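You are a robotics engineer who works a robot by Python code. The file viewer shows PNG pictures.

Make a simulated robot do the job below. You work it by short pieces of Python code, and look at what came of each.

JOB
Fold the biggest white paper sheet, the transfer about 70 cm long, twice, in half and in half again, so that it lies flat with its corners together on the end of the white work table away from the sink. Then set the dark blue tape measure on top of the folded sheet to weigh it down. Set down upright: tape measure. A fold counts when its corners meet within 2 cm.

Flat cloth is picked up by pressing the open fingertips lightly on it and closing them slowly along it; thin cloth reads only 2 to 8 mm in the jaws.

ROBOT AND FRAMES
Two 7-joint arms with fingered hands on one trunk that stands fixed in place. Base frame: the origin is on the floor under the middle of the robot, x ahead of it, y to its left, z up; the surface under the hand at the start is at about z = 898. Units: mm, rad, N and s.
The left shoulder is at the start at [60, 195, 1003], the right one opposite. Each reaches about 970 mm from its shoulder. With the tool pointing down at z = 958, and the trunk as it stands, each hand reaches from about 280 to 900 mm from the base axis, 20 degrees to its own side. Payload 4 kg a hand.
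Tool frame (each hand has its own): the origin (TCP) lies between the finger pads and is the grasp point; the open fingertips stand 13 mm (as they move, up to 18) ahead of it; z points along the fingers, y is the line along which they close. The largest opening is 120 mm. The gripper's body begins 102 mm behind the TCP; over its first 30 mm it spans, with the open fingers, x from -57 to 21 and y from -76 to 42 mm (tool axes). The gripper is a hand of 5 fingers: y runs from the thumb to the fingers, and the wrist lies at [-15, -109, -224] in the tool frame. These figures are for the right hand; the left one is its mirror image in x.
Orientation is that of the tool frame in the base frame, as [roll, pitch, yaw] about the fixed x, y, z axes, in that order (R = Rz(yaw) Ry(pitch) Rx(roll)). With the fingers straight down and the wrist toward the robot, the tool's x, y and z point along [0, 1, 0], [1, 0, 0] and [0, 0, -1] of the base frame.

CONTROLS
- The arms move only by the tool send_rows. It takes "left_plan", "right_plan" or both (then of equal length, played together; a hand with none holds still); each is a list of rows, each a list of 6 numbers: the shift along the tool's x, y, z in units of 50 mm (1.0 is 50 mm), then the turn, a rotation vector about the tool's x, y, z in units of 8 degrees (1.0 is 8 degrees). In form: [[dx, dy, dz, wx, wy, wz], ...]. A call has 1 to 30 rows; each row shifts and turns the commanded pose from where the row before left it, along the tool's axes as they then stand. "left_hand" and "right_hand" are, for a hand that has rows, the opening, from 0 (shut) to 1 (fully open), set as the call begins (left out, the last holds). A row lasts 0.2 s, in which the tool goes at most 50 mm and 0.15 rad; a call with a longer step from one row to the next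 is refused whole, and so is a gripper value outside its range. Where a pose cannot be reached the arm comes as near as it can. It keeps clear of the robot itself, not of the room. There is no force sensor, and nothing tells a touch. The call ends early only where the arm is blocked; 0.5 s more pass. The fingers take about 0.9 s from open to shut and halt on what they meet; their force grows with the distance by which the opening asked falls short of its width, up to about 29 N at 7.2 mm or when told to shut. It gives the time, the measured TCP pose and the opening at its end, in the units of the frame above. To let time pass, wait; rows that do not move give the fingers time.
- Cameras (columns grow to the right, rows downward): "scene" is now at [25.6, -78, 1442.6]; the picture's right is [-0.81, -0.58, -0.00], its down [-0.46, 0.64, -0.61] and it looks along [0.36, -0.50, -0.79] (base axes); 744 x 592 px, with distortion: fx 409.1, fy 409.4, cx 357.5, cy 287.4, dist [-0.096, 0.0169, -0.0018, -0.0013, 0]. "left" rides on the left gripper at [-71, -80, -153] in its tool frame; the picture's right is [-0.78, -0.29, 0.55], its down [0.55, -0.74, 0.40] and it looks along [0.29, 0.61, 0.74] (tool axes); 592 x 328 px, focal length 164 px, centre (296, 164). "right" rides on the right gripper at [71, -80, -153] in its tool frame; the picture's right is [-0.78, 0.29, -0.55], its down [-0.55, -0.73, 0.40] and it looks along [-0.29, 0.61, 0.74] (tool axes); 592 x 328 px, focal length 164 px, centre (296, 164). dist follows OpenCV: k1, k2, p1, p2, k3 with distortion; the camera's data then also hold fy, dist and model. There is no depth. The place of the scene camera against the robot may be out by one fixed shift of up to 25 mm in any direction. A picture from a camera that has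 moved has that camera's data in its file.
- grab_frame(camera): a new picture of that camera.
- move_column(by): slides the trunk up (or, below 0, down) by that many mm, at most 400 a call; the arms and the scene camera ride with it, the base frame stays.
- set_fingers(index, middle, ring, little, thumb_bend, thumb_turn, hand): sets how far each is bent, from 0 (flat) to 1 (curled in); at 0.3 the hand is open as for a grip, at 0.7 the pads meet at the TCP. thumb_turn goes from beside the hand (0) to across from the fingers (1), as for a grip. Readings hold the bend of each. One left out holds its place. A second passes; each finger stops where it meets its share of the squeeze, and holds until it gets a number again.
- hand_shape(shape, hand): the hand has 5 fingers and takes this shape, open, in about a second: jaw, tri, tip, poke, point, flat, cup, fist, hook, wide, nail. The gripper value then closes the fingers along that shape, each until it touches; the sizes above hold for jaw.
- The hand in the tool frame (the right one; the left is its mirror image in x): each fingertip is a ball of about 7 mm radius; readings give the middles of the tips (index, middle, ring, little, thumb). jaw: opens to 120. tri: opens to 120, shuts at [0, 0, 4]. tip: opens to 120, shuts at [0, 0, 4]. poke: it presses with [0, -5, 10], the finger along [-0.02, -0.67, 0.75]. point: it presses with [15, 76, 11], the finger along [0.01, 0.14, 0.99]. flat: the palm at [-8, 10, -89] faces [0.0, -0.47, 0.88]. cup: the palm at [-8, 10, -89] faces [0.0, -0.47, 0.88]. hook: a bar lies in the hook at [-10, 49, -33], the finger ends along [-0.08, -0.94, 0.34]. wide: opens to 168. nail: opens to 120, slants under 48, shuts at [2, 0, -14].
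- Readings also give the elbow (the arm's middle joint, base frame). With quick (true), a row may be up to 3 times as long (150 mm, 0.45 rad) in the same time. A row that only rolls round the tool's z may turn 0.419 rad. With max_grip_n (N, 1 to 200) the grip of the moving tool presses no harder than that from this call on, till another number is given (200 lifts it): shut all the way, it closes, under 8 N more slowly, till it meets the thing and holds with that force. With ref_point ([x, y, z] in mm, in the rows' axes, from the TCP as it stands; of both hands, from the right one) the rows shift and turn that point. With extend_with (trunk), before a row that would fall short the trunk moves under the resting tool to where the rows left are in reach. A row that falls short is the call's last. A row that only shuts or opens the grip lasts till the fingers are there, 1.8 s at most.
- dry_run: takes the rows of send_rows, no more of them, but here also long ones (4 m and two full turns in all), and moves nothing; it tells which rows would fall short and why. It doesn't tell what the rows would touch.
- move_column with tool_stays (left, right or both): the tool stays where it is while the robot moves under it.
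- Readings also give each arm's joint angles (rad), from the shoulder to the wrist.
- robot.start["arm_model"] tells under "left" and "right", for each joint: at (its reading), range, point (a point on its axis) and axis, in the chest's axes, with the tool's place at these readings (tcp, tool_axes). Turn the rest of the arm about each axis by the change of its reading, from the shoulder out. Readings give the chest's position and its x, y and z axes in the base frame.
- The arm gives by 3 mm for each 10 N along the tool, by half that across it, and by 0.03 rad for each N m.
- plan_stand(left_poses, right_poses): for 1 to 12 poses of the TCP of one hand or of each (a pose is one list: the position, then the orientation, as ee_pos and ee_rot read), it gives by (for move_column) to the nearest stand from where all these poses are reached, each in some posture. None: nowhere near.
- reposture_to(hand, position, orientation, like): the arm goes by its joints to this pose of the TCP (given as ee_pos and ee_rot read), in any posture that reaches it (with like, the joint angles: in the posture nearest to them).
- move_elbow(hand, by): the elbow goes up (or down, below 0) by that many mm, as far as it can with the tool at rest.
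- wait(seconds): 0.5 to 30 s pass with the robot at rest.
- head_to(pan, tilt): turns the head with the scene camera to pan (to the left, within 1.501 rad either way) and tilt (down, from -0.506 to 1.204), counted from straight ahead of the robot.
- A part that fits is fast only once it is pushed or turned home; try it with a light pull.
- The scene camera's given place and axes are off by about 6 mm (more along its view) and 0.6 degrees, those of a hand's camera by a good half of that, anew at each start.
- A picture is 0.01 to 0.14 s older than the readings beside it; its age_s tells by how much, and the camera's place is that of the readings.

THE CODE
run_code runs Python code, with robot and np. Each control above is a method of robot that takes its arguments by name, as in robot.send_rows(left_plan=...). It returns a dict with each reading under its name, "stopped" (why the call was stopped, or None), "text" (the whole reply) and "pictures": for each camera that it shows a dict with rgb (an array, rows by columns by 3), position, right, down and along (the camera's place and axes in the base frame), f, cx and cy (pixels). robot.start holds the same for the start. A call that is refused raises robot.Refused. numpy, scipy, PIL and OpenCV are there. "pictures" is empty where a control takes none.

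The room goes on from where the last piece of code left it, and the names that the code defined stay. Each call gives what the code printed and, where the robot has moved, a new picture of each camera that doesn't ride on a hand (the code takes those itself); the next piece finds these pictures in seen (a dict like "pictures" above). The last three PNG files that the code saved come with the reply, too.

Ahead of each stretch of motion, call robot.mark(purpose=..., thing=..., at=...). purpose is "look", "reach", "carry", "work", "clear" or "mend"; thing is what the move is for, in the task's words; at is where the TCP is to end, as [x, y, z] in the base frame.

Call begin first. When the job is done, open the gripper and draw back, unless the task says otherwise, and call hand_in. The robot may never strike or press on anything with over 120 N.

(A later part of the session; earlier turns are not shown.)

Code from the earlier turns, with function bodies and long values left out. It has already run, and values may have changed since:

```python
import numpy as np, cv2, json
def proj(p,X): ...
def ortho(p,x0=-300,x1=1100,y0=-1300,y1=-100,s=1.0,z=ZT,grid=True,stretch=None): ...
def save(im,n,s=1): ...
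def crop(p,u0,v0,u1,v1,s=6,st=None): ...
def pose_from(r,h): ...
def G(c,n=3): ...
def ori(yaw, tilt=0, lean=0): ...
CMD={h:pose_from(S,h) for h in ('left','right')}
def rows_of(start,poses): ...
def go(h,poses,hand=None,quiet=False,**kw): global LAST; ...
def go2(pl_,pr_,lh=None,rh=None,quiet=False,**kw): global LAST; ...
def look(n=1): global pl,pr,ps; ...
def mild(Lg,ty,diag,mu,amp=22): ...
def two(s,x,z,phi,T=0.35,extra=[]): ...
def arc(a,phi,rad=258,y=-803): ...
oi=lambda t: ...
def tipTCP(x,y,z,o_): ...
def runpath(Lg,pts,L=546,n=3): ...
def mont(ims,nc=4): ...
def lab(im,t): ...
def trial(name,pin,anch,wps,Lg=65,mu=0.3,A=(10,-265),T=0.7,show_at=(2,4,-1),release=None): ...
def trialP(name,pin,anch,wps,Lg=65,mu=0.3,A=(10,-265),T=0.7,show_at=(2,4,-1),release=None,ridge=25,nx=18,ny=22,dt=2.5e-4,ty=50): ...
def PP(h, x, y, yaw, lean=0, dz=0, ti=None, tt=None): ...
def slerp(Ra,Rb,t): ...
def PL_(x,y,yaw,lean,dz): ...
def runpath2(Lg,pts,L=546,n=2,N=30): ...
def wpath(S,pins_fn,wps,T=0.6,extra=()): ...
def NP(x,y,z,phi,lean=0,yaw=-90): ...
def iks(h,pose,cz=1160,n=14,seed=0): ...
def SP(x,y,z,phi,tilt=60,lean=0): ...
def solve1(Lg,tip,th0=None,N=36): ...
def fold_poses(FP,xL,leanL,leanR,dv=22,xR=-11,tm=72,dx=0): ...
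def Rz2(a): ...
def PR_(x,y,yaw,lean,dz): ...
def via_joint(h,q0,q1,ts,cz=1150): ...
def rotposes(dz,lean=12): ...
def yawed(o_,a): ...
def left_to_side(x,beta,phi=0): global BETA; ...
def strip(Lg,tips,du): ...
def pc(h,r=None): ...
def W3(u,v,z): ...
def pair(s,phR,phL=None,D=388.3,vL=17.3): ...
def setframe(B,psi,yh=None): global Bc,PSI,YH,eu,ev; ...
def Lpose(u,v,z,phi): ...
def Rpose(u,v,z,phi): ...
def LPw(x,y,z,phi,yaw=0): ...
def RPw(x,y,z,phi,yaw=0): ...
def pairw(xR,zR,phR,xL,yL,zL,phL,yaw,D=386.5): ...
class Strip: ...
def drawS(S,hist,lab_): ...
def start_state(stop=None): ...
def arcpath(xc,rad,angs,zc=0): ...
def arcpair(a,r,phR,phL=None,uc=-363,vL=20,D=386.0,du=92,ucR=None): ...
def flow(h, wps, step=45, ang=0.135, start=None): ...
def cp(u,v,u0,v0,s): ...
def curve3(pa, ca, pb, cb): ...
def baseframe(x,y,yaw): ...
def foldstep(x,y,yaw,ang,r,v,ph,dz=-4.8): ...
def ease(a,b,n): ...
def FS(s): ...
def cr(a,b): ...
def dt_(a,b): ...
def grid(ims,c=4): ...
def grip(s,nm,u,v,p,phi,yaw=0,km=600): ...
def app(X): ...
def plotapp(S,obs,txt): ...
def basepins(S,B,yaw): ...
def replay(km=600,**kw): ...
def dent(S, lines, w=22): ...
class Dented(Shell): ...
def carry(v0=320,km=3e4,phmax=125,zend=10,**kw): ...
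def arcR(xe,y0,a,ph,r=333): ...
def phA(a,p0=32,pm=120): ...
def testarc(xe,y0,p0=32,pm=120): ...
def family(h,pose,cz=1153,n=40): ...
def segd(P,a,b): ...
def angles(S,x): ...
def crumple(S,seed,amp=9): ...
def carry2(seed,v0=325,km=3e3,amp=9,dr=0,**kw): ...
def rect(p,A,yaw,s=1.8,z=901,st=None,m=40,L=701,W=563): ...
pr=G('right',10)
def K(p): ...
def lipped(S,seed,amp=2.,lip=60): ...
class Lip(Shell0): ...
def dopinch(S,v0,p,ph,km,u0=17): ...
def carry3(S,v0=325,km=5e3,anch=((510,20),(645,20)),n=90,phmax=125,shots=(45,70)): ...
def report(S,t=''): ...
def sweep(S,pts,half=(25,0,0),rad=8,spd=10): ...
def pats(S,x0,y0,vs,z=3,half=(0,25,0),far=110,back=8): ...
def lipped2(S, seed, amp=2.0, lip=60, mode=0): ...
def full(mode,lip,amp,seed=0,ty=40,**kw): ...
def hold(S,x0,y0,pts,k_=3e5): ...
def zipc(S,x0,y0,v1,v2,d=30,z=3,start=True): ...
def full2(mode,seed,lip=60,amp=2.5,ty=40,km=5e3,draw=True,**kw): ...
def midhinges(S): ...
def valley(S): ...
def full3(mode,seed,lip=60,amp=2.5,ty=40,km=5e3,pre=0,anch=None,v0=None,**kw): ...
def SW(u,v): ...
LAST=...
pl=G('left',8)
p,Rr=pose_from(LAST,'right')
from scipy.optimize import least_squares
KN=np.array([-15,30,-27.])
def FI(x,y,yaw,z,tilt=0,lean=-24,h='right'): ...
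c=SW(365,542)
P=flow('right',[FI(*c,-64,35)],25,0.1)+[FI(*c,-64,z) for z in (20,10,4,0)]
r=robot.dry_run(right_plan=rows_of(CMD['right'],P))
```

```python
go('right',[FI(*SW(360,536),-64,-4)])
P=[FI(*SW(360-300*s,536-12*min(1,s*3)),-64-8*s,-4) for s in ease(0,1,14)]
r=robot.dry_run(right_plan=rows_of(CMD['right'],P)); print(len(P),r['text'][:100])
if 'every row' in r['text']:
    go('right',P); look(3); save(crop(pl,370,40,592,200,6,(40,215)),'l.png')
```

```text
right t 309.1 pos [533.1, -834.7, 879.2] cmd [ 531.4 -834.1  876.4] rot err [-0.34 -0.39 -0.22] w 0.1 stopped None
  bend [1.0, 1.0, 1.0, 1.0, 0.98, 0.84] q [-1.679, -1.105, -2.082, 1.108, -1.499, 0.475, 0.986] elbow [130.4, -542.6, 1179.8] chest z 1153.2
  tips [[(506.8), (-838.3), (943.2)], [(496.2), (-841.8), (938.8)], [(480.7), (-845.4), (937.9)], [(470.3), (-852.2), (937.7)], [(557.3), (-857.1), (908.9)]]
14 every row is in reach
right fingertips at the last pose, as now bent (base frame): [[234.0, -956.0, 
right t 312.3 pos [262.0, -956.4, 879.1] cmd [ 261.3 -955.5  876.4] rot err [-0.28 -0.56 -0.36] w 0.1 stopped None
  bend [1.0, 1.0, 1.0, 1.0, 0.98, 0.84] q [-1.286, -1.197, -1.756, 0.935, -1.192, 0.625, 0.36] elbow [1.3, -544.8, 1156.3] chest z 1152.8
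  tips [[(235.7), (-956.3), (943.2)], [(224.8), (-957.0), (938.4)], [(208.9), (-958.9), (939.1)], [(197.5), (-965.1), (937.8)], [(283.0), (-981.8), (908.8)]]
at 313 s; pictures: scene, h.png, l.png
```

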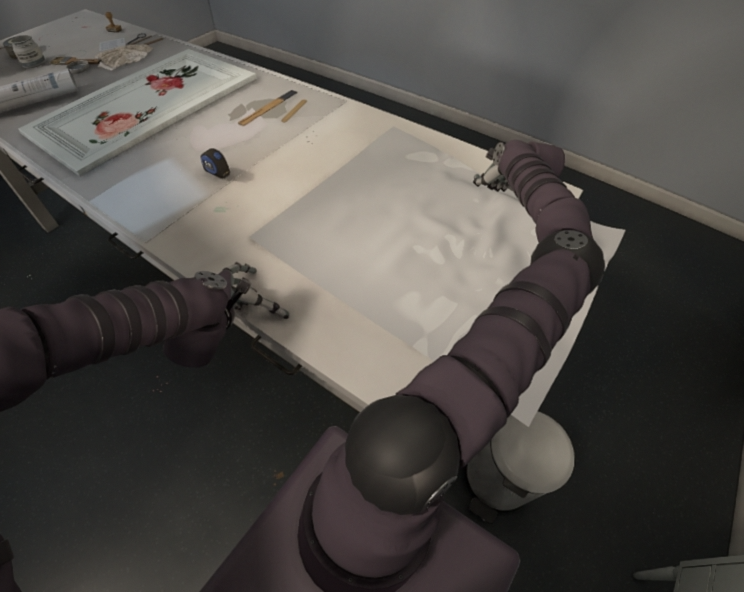

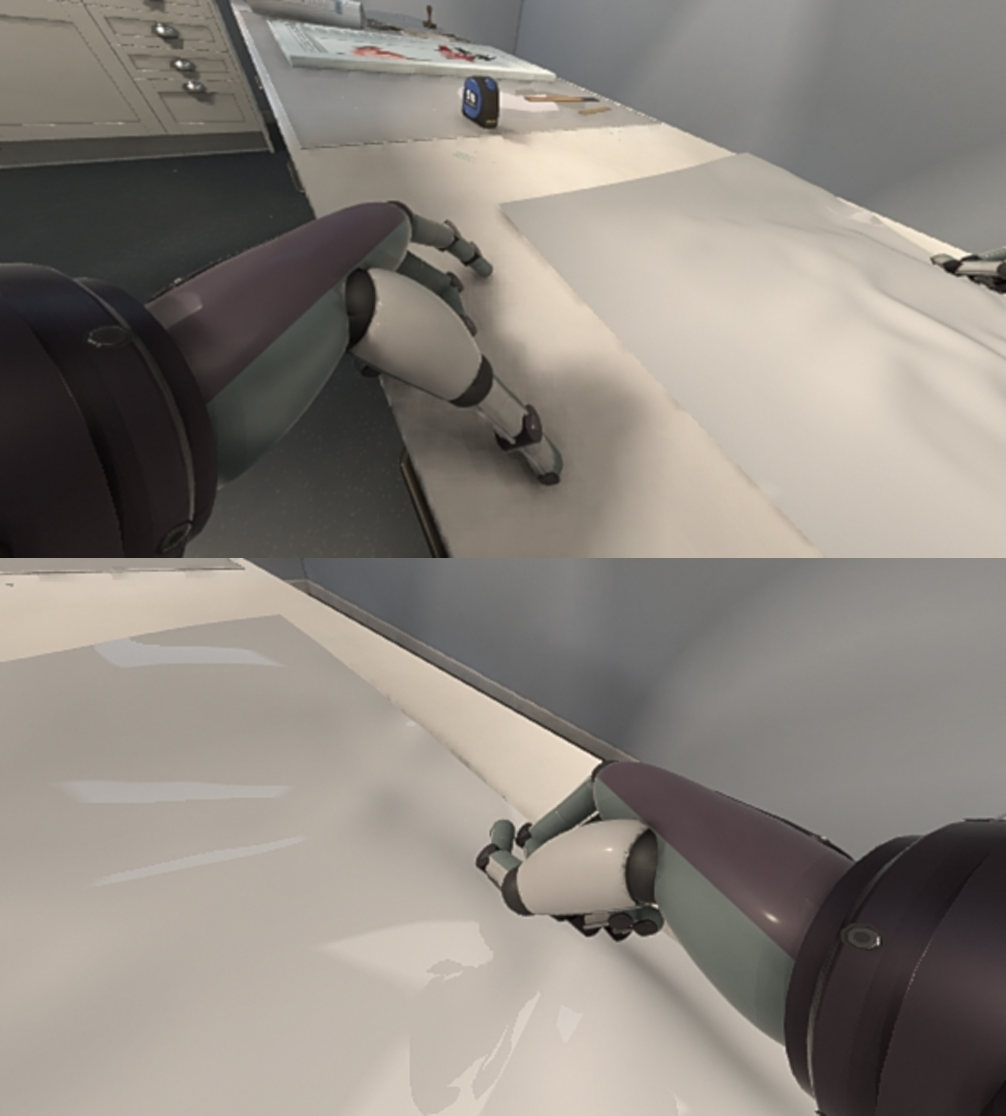

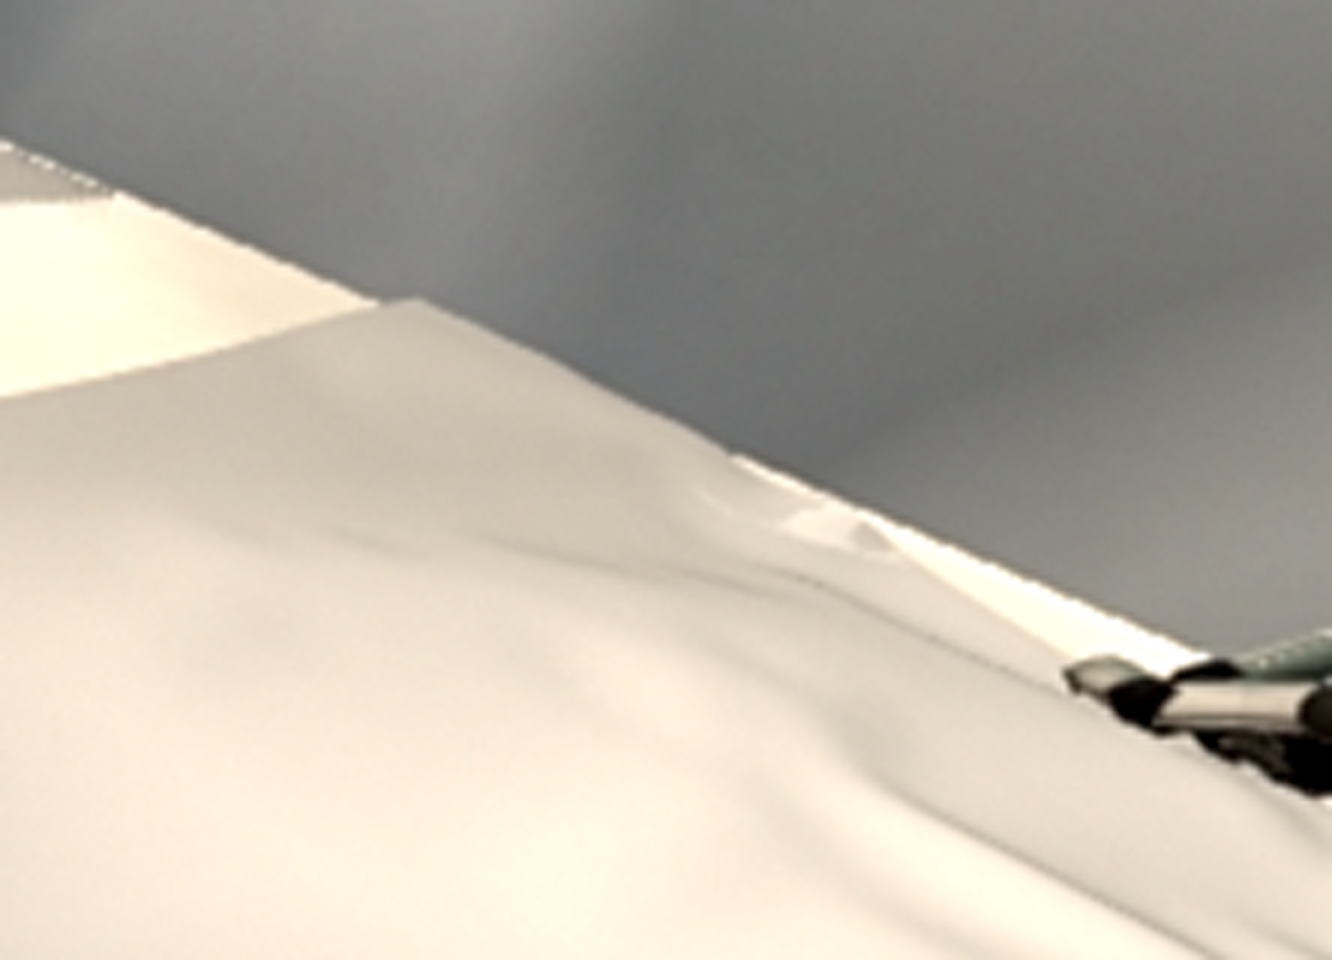

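```python
ps=G('scene',6); save(ortho(ps,-250,800,-1150,-230,1.3,stretch=(70,200)),'o.png'); save(ps['rgb'],'s.png',1.8)
```

```text
at 315 s; pictures: o.png, s.png
```

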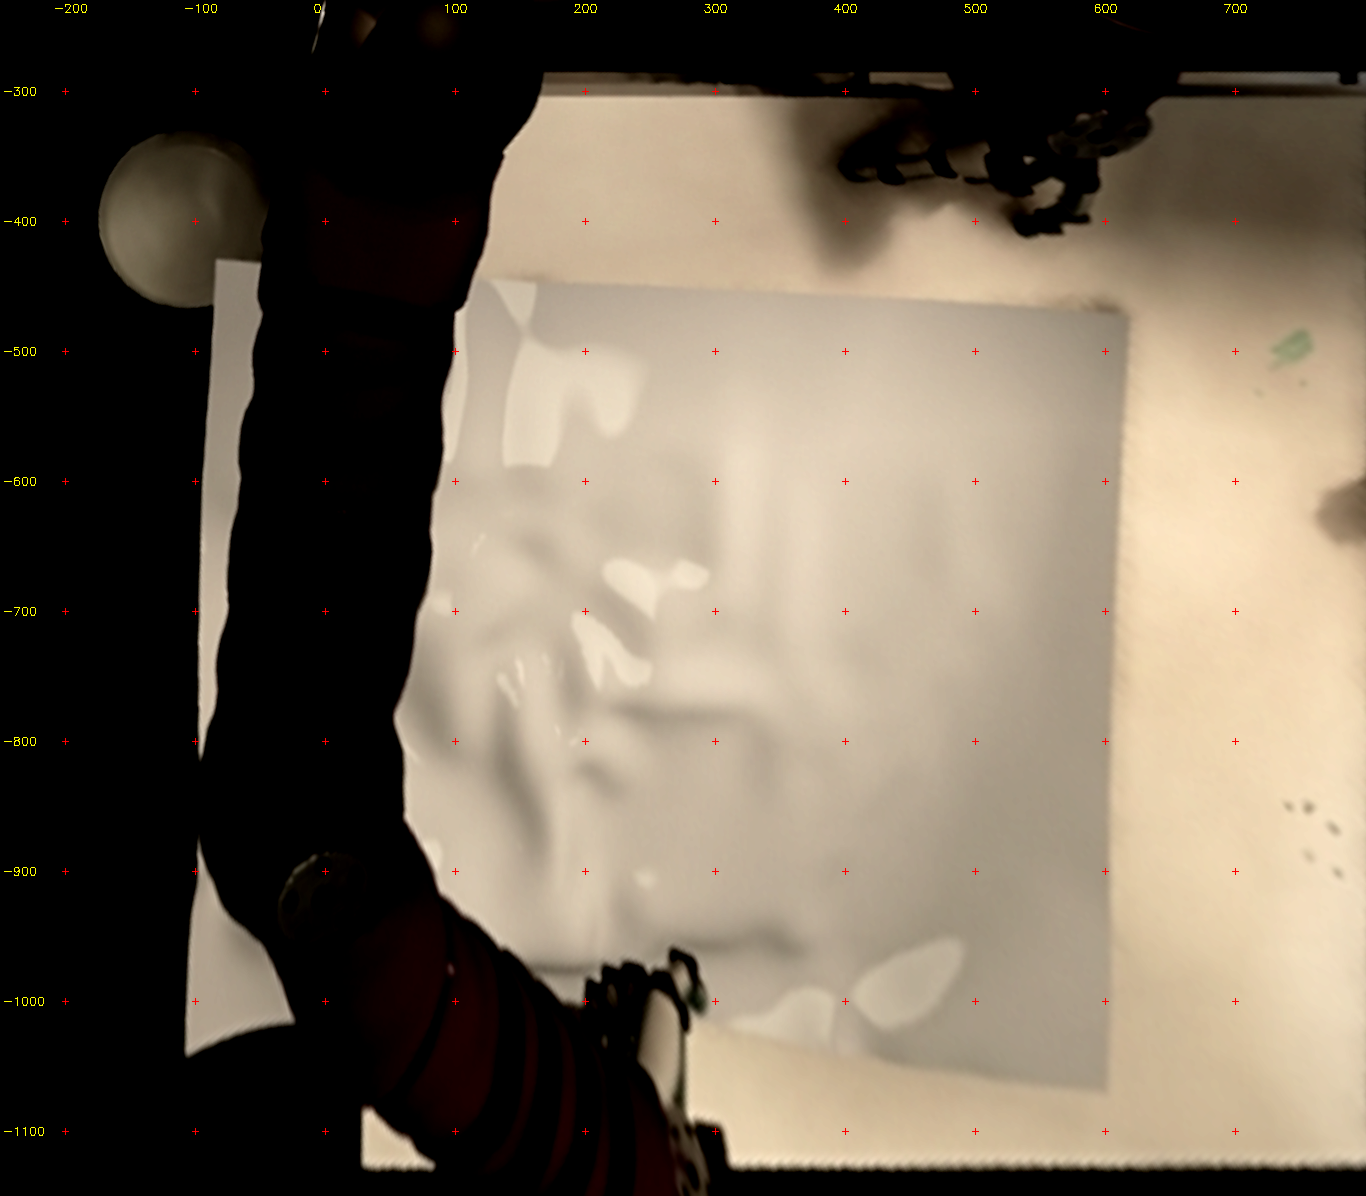

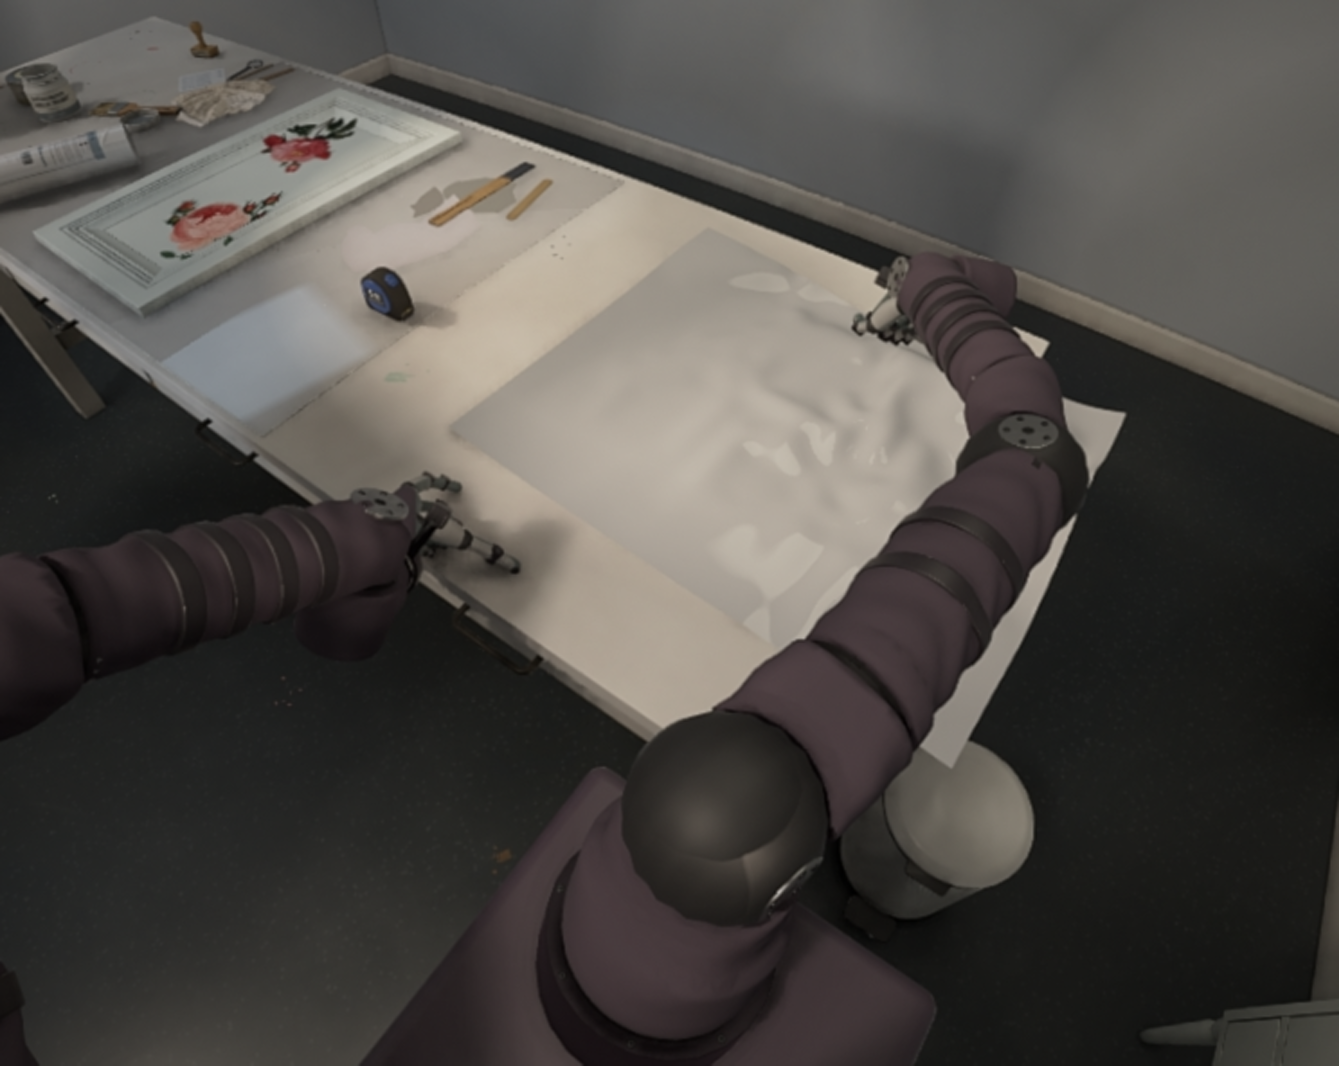

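```python
p0,R0r=CMD['right']
P=[(p0+[0,0,12],R0r)]; P+=flow('right',[(p0+[0,15,60],R0r),PR_(266,-750,-95,0,90)],40,0.135,start=P[-1])
PL=flow('left',[(CMD['left'][0]+[0,5,20],CMD['left'][1]),PL_(520,-300,-10,40,70)],20)
r=robot.dry_run(right_plan=rows_of(CMD['right'],P)); print(len(P),r['text'][:100])
if 'every row' in r['text']:
    robot.mark(purpose='reach',thing='middle of the paper sheet, to turn it',at=[float(v) for v in PR_(266,-730,-95,0,0)[0]])
    go2(PL,P); LAST=robot.hand_shape(shape='tip',hand='right')
    look(5); save(ortho(ps,-250,800,-1150,-230,1.3,stretch=(70,200)),'o.png')
```

```text
8 every row is in reach
right fingertips at the last pose, as now bent (base frame): [[270.0, -741.0, 
left t 319.3 pos [519.8, -297.3, 980.0] cmd [ 519.8 -298.   978. ] rot err [-0.36 -0.29  0.  ] w 116.1 stopped None
  bend [0.3, 0.93, 0.95, 0.96, 0.25, 0.97] q [-0.604, 0.906, 0.187, 1.698, 0.826, -0.237, -0.253] elbow [303.6, 94.1, 1388.8] chest z 1152.7
  tips [[(584.7), (-311.5), (978.5)], [(519.0), (-254.3), (1017.7)], [(518.6), (-234.9), (1014.2)], [(522.5), (-221.0), (1011.1)], [(454.1), (-287.2), (977.1)]]
right t 319.3 pos [265.1, -750.0, 998.3] cmd [ 265.9 -750.3  998.9] rot err [ 0.02 -0.29  0.03] w 0.1 stopped None
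  bend [1.0, 1.0, 1.0, 1.0, 0.98, 0.84] q [-1.096, -0.29, -2.068, 2.056, -1.721, 0.689, 1.911] elbow [38.4, -418.9, 1423.8] chest z 1152.7
  tips [[(268.9), (-740.6), (1066.9)], [(257.6), (-736.8), (1066.6)], [(243.1), (-733.4), (1073.8)], [(231.5), (-733.4), (1077.5)], [(285.2), (-782.2), (1021.3)]]
at 321 s; pictures: scene, h.png, o.png
```

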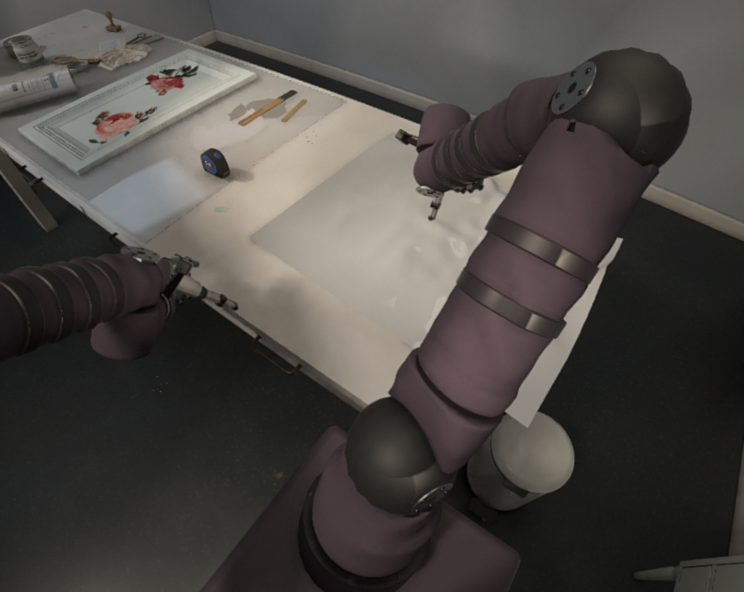

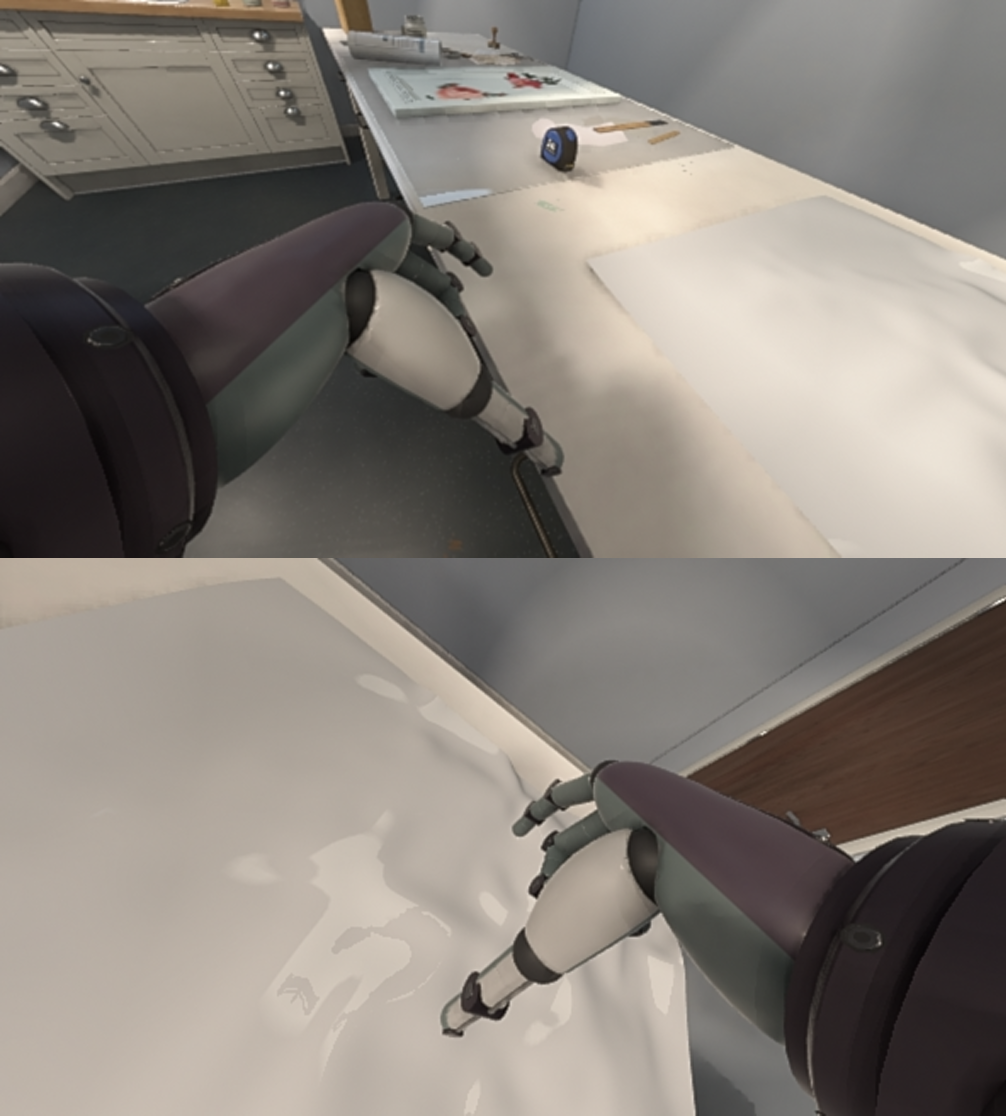

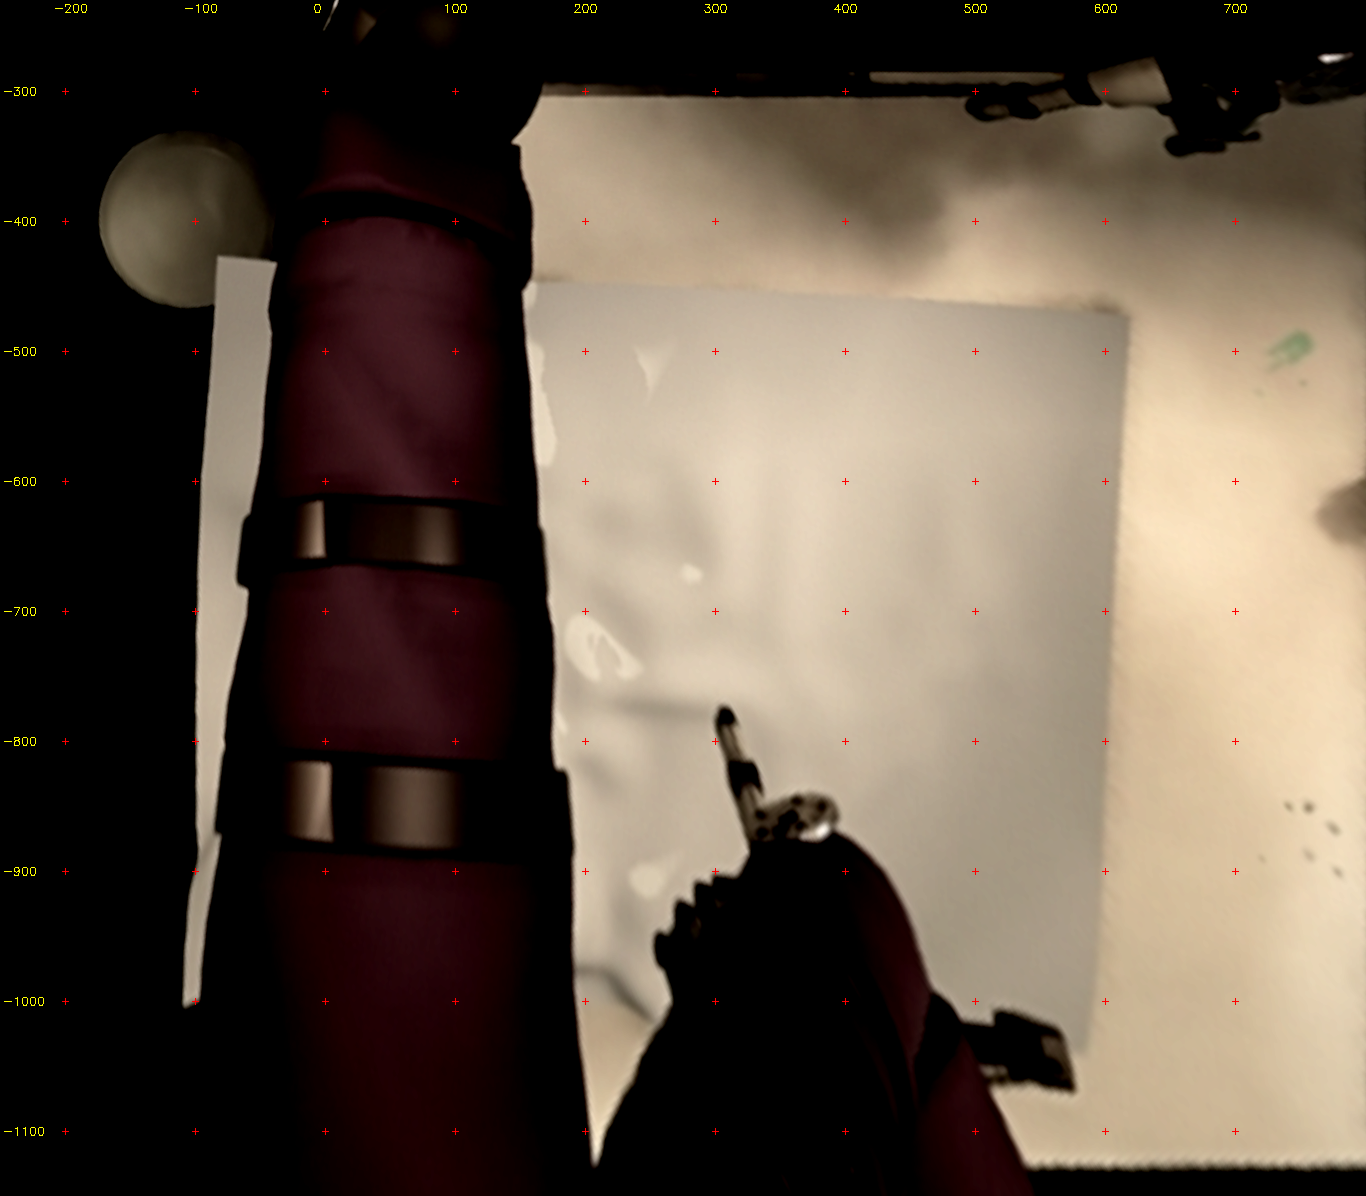

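```python
pr=G('right',8); pl=G('left',8)
save(rect(pr,(-84,-429),-3.4),'b.png'); save(crop(pr,190,40,420,260,5,(120,200)),'r.png'); save(crop(pl,440,90,592,260,7,(130,225)),'l.png')
```

```text
at 321 s; pictures: b.png, r.png, l.png
```

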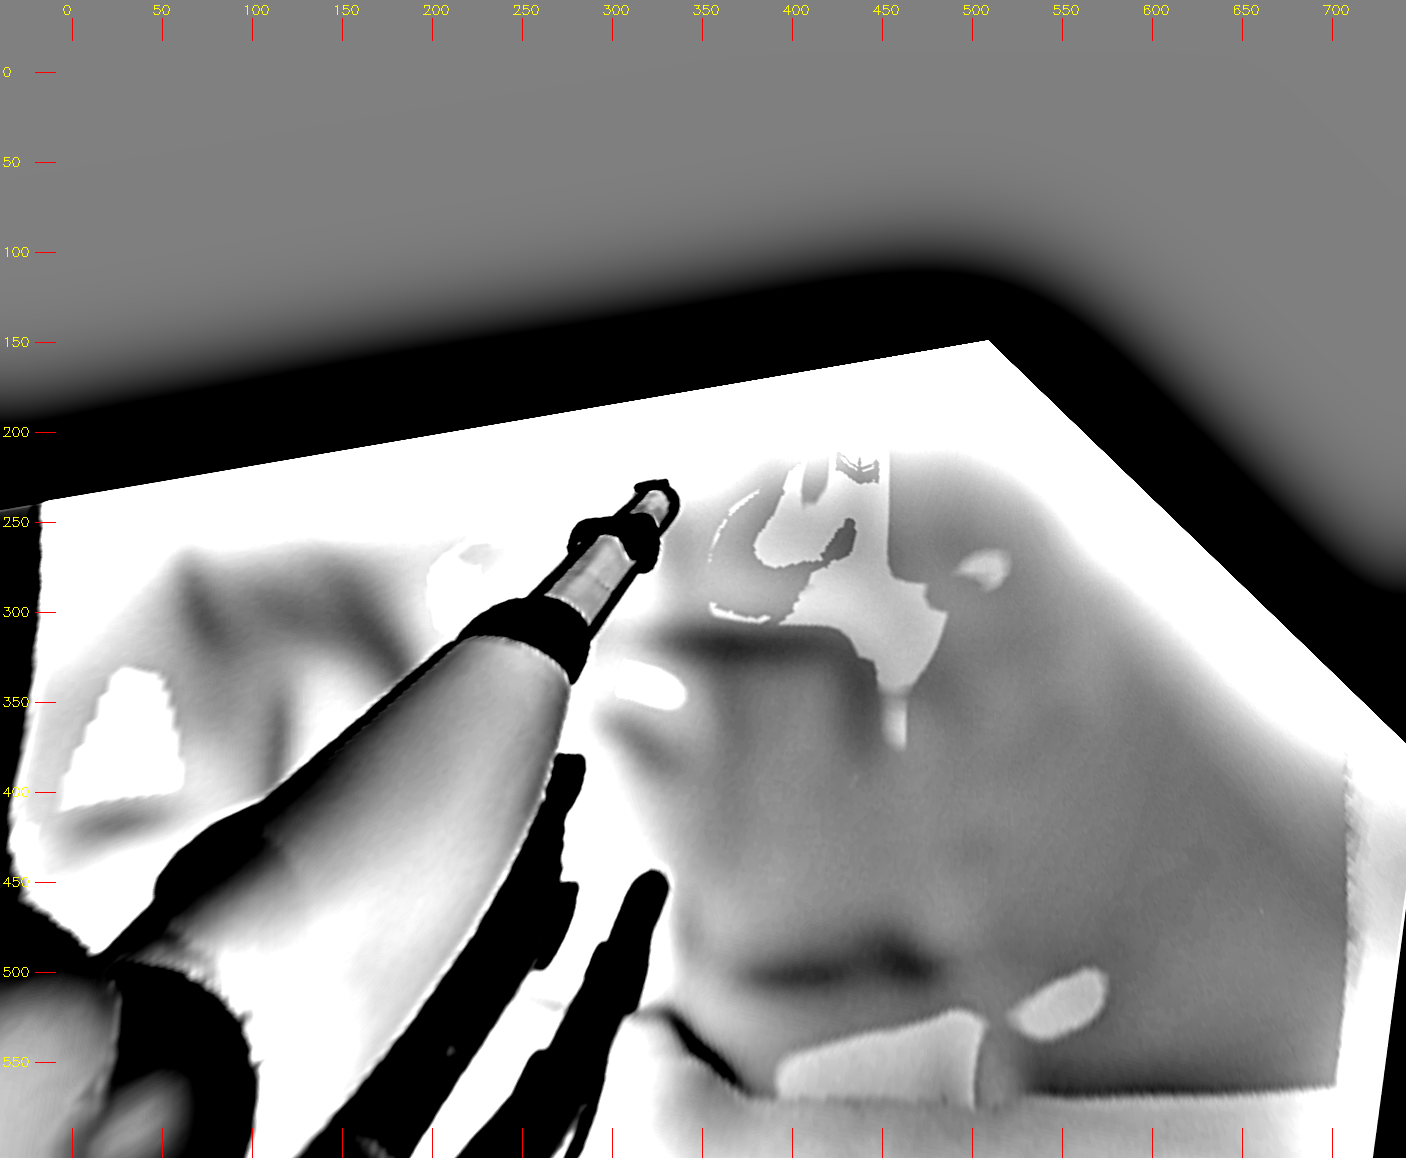

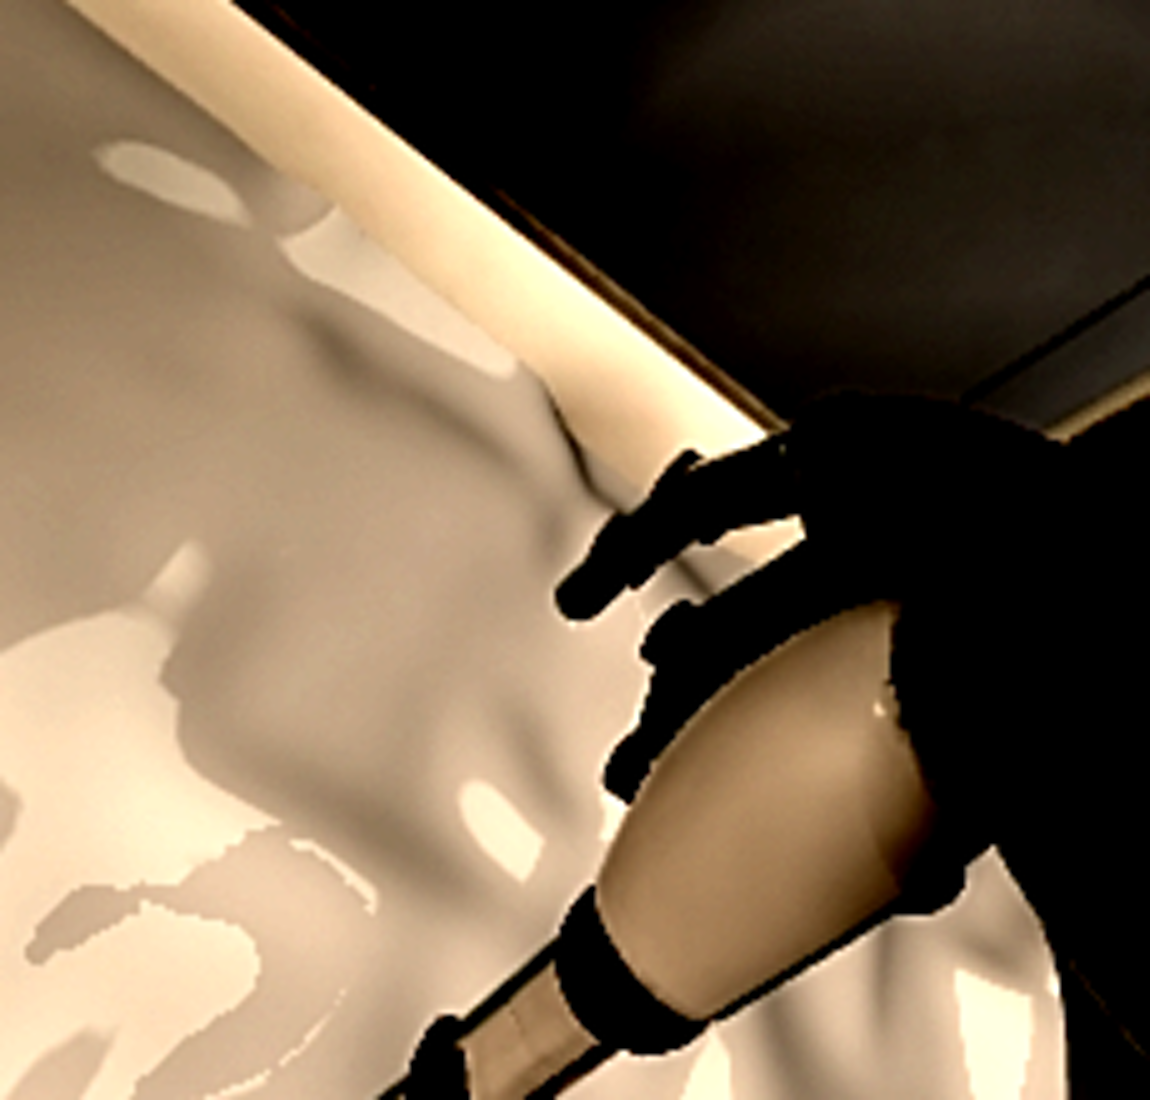

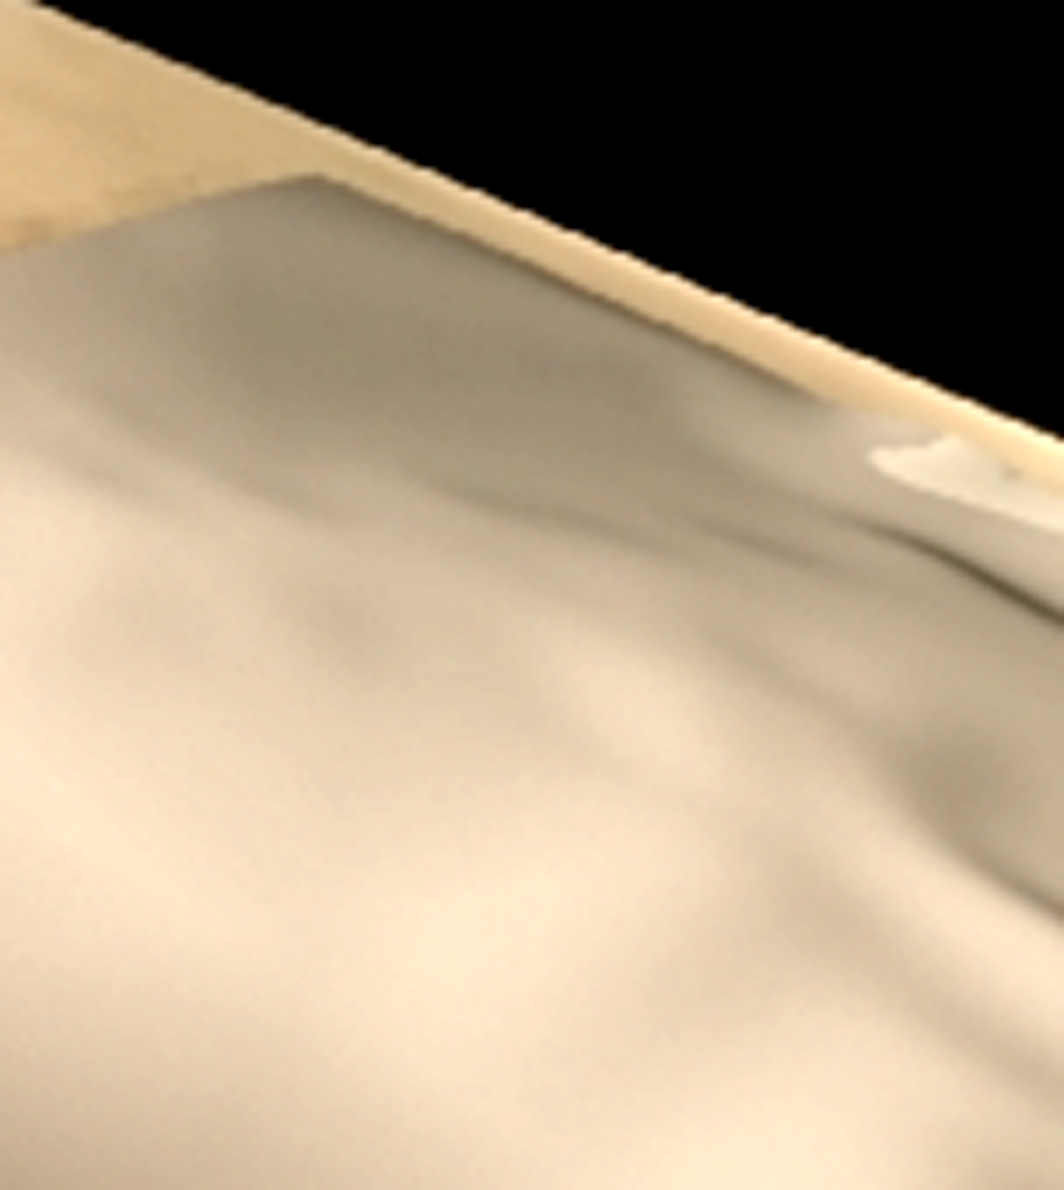

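```python
SA=np.array([-84,-429.]); SY=-3.4
Y=-93
def pat(u,v,hi=32,z=-3.5,yaw=Y): c=SW(u,v); return [FI(*c,yaw,hi),FI(*c,yaw,12),FI(*c,yaw,2),FI(*c,yaw,z),FI(*c,yaw,z),FI(*c,yaw,18)]
P=flow('right',[FI(*SW(320,430),Y,75,lean=-12),FI(*SW(300,515),Y,45)],42,0.135)+pat(300,515)+pat(232,515)+pat(165,510)
P+=flow('right',[FI(*SW(170,480),Y,60),FI(*SW(260,330),Y,110,lean=-10)],42,0.135,start=P[-1])
r=robot.dry_run(right_plan=rows_of(CMD['right'],P[:30])); print(len(P),r['text'][:100]); print(SW(165,510),SW(300,515))
```

```text
29 every row is in reach
right fingertips at the last pose, as now bent (base frame): [[174.0, -812.0, 
[  50.4633 -947.8879] [ 184.9292 -960.8854]
at 321 s; pictures: scene
```

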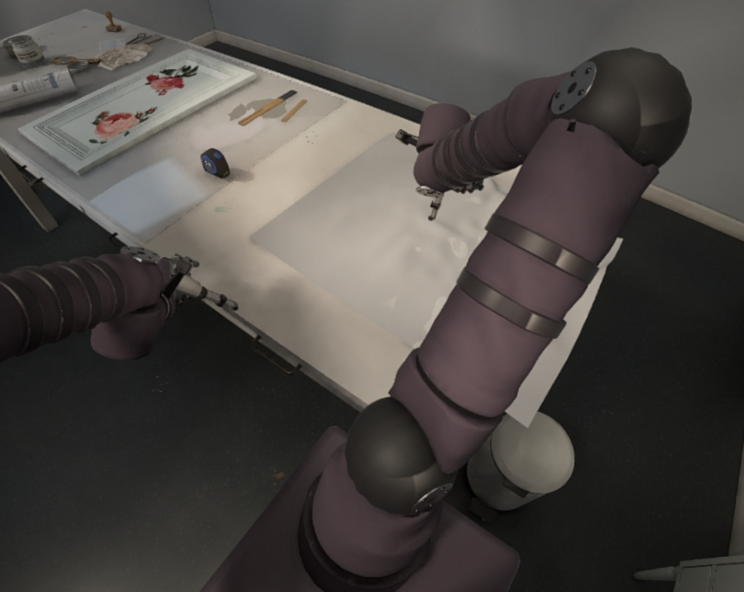

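```python
robot.mark(purpose='mend',thing='paper sheet: press the bent lip on its edge flat',at=[float(v) for v in FI(*SW(300,515),Y,0)[0]])
LAST=robot.hand_shape(shape='fist',hand='right')
P=flow('right',[FI(*SW(320,430),Y,75,lean=-12),FI(*SW(305,515),Y,45)],42,0.135)+pat(305,517)[:-1]
go('right',P); pr=G('right',4); ps=G('scene',4); save(np.vstack([crop(pr,150,60,450,300,3.5,(100,210)),crop(ps,380,100,680,300,3.5,(60,210))]),'a.png')
P=[FI(*SW(305,517),Y,18)]+pat(240,515)+pat(178,512)
P+=flow('right',[FI(*SW(180,480),Y,60),FI(*SW(300,290),Y,110,lean=-5)],42,0.135,start=P[-1])
go('right',P); look(5); save(rect(pr,SA,SY),'b.png')
```

```text
right t 324.9 pos [217.2, -934.9, 881.2] cmd [ 216.  -934.5  876.9] rot err [-0.15 -0.51 -0.12] w 0.0 stopped None
  bend [1.0, 1.0, 1.0, 1.0, 0.98, 0.84] q [-1.119, -0.958, -2.131, 1.396, -1.813, 0.318, 1.569] elbow [-42.8, -525.3, 1231.7] chest z 1153.2
  tips [[(192.9), (-925.7), (945.4)], [(181.5), (-921.4), (940.4)], [(166.1), (-919.1), (940.2)], [(154.2), (-919.3), (939.3)], [(226.9), (-966.1), (910.7)]]
Traceback (most recent call last):
  File "code172", line 7, in <module>
    go('right',P); look(5); save(rect(pr,SA,SY),'b.png')
    ~~^^^^^^^^^^^
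  File "code6", line 32, in go
    r=robot.send_rows(**a,**kw); LAST=r; CMD[h]=(np.array(ch[-1][0],float),ch[-1][1])
Refused: row 2 steps farther than a row can; nothing moved
at 326 s; pictures: scene, a.png
```

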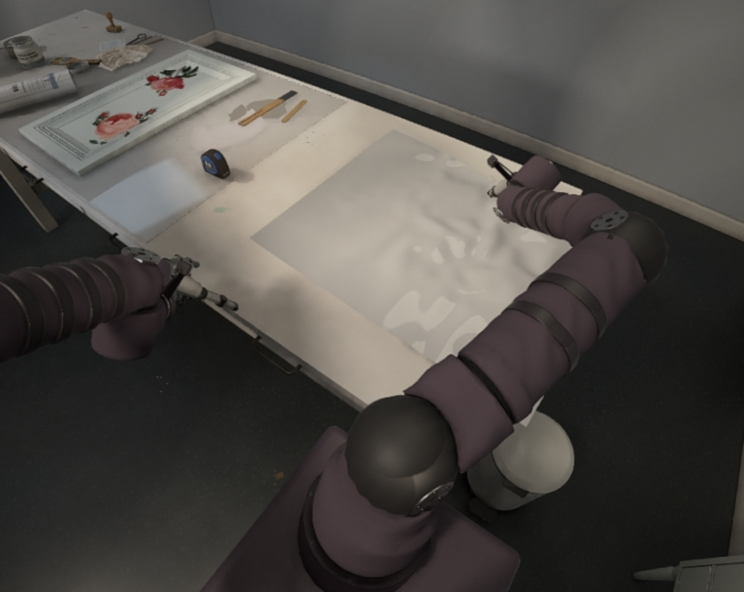

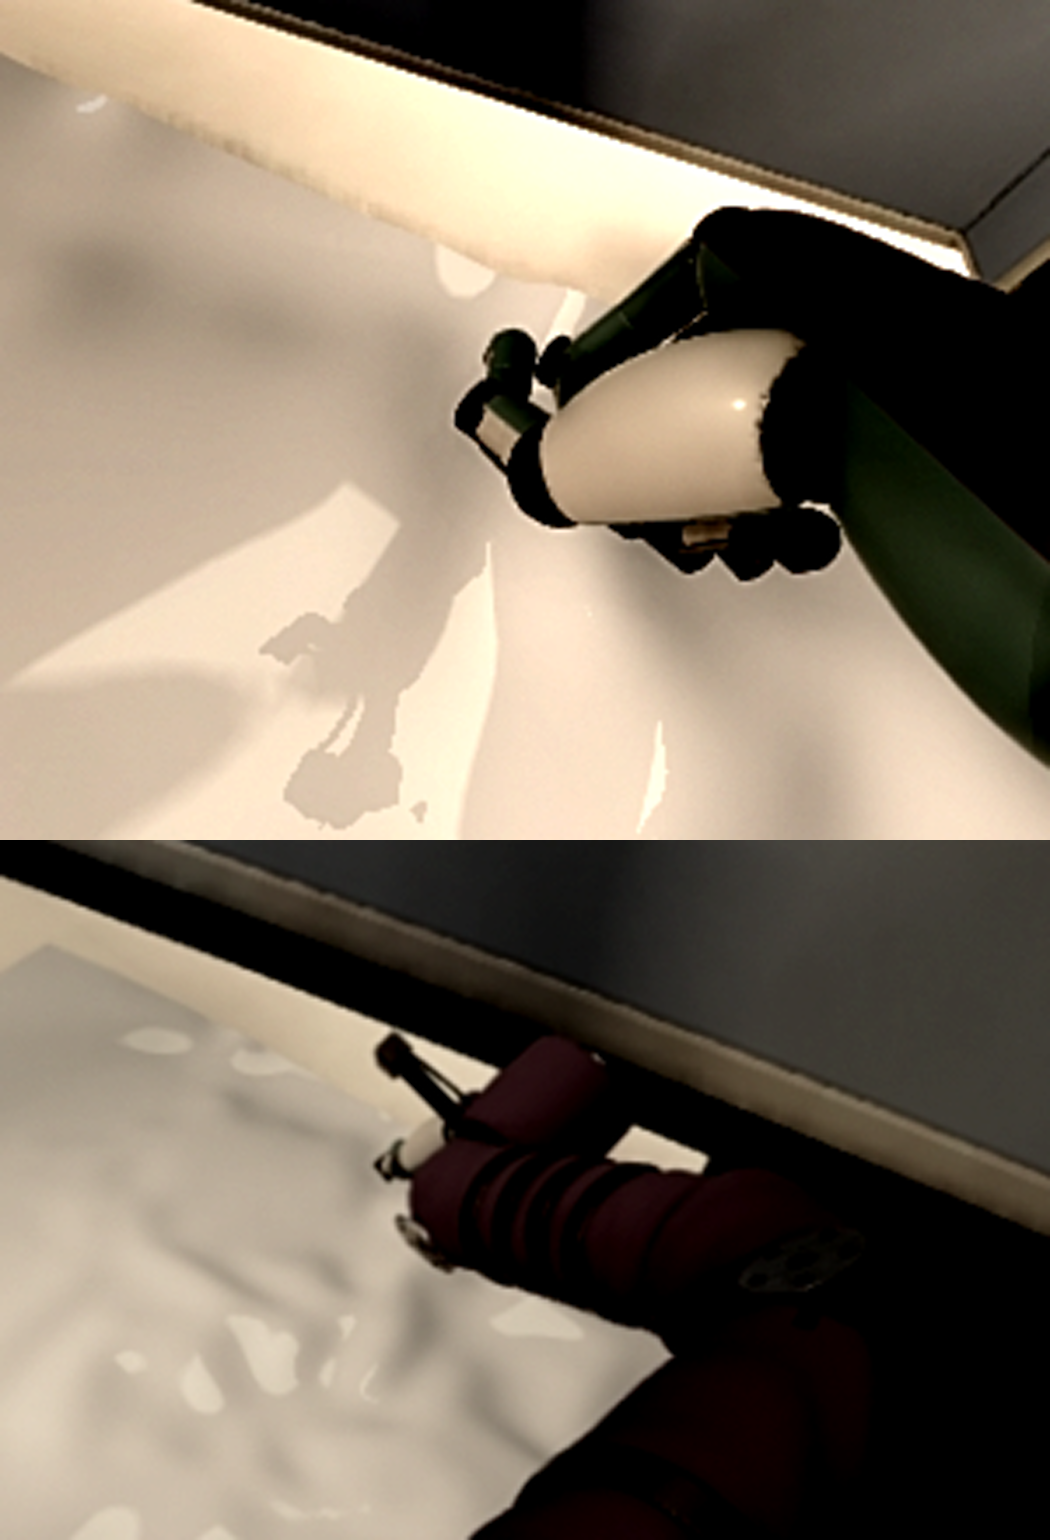

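```python
P=[FI(*SW(305,517),Y,12)]; P+=flow('right',[FI(*SW(295,500),Y,45),FI(*SW(240,440),Y,75)],35,0.135,start=P[-1])
go('right',P); look(5); save(crop(pr,150,40,450,300,4,(110,210)),'r.png'); save(rect(pr,SA,SY),'b.png')
```

```text
right t 327.1 pos [156.2, -854.4, 954.7] cmd [ 155.7 -853.8  955.4] rot err [ 0.31 -0.34  0.03] w 0.0 stopped None
  bend [1.0, 1.0, 1.0, 1.0, 0.97, 0.84] q [-0.702, -0.735, -1.927, 1.813, -1.951, 0.253, 1.778] elbow [-104.0, -457.0, 1326.9] chest z 1151.5
  tips [[(132.6), (-846.5), (1019.8)], [(120.3), (-841.4), (1013.9)], [(104.9), (-839.3), (1012.8)], [(93.0), (-839.4), (1012.7)], [(166.6), (-886.8), (983.4)]]
at 327 s; pictures: scene, h.png, r.png, b.png
```

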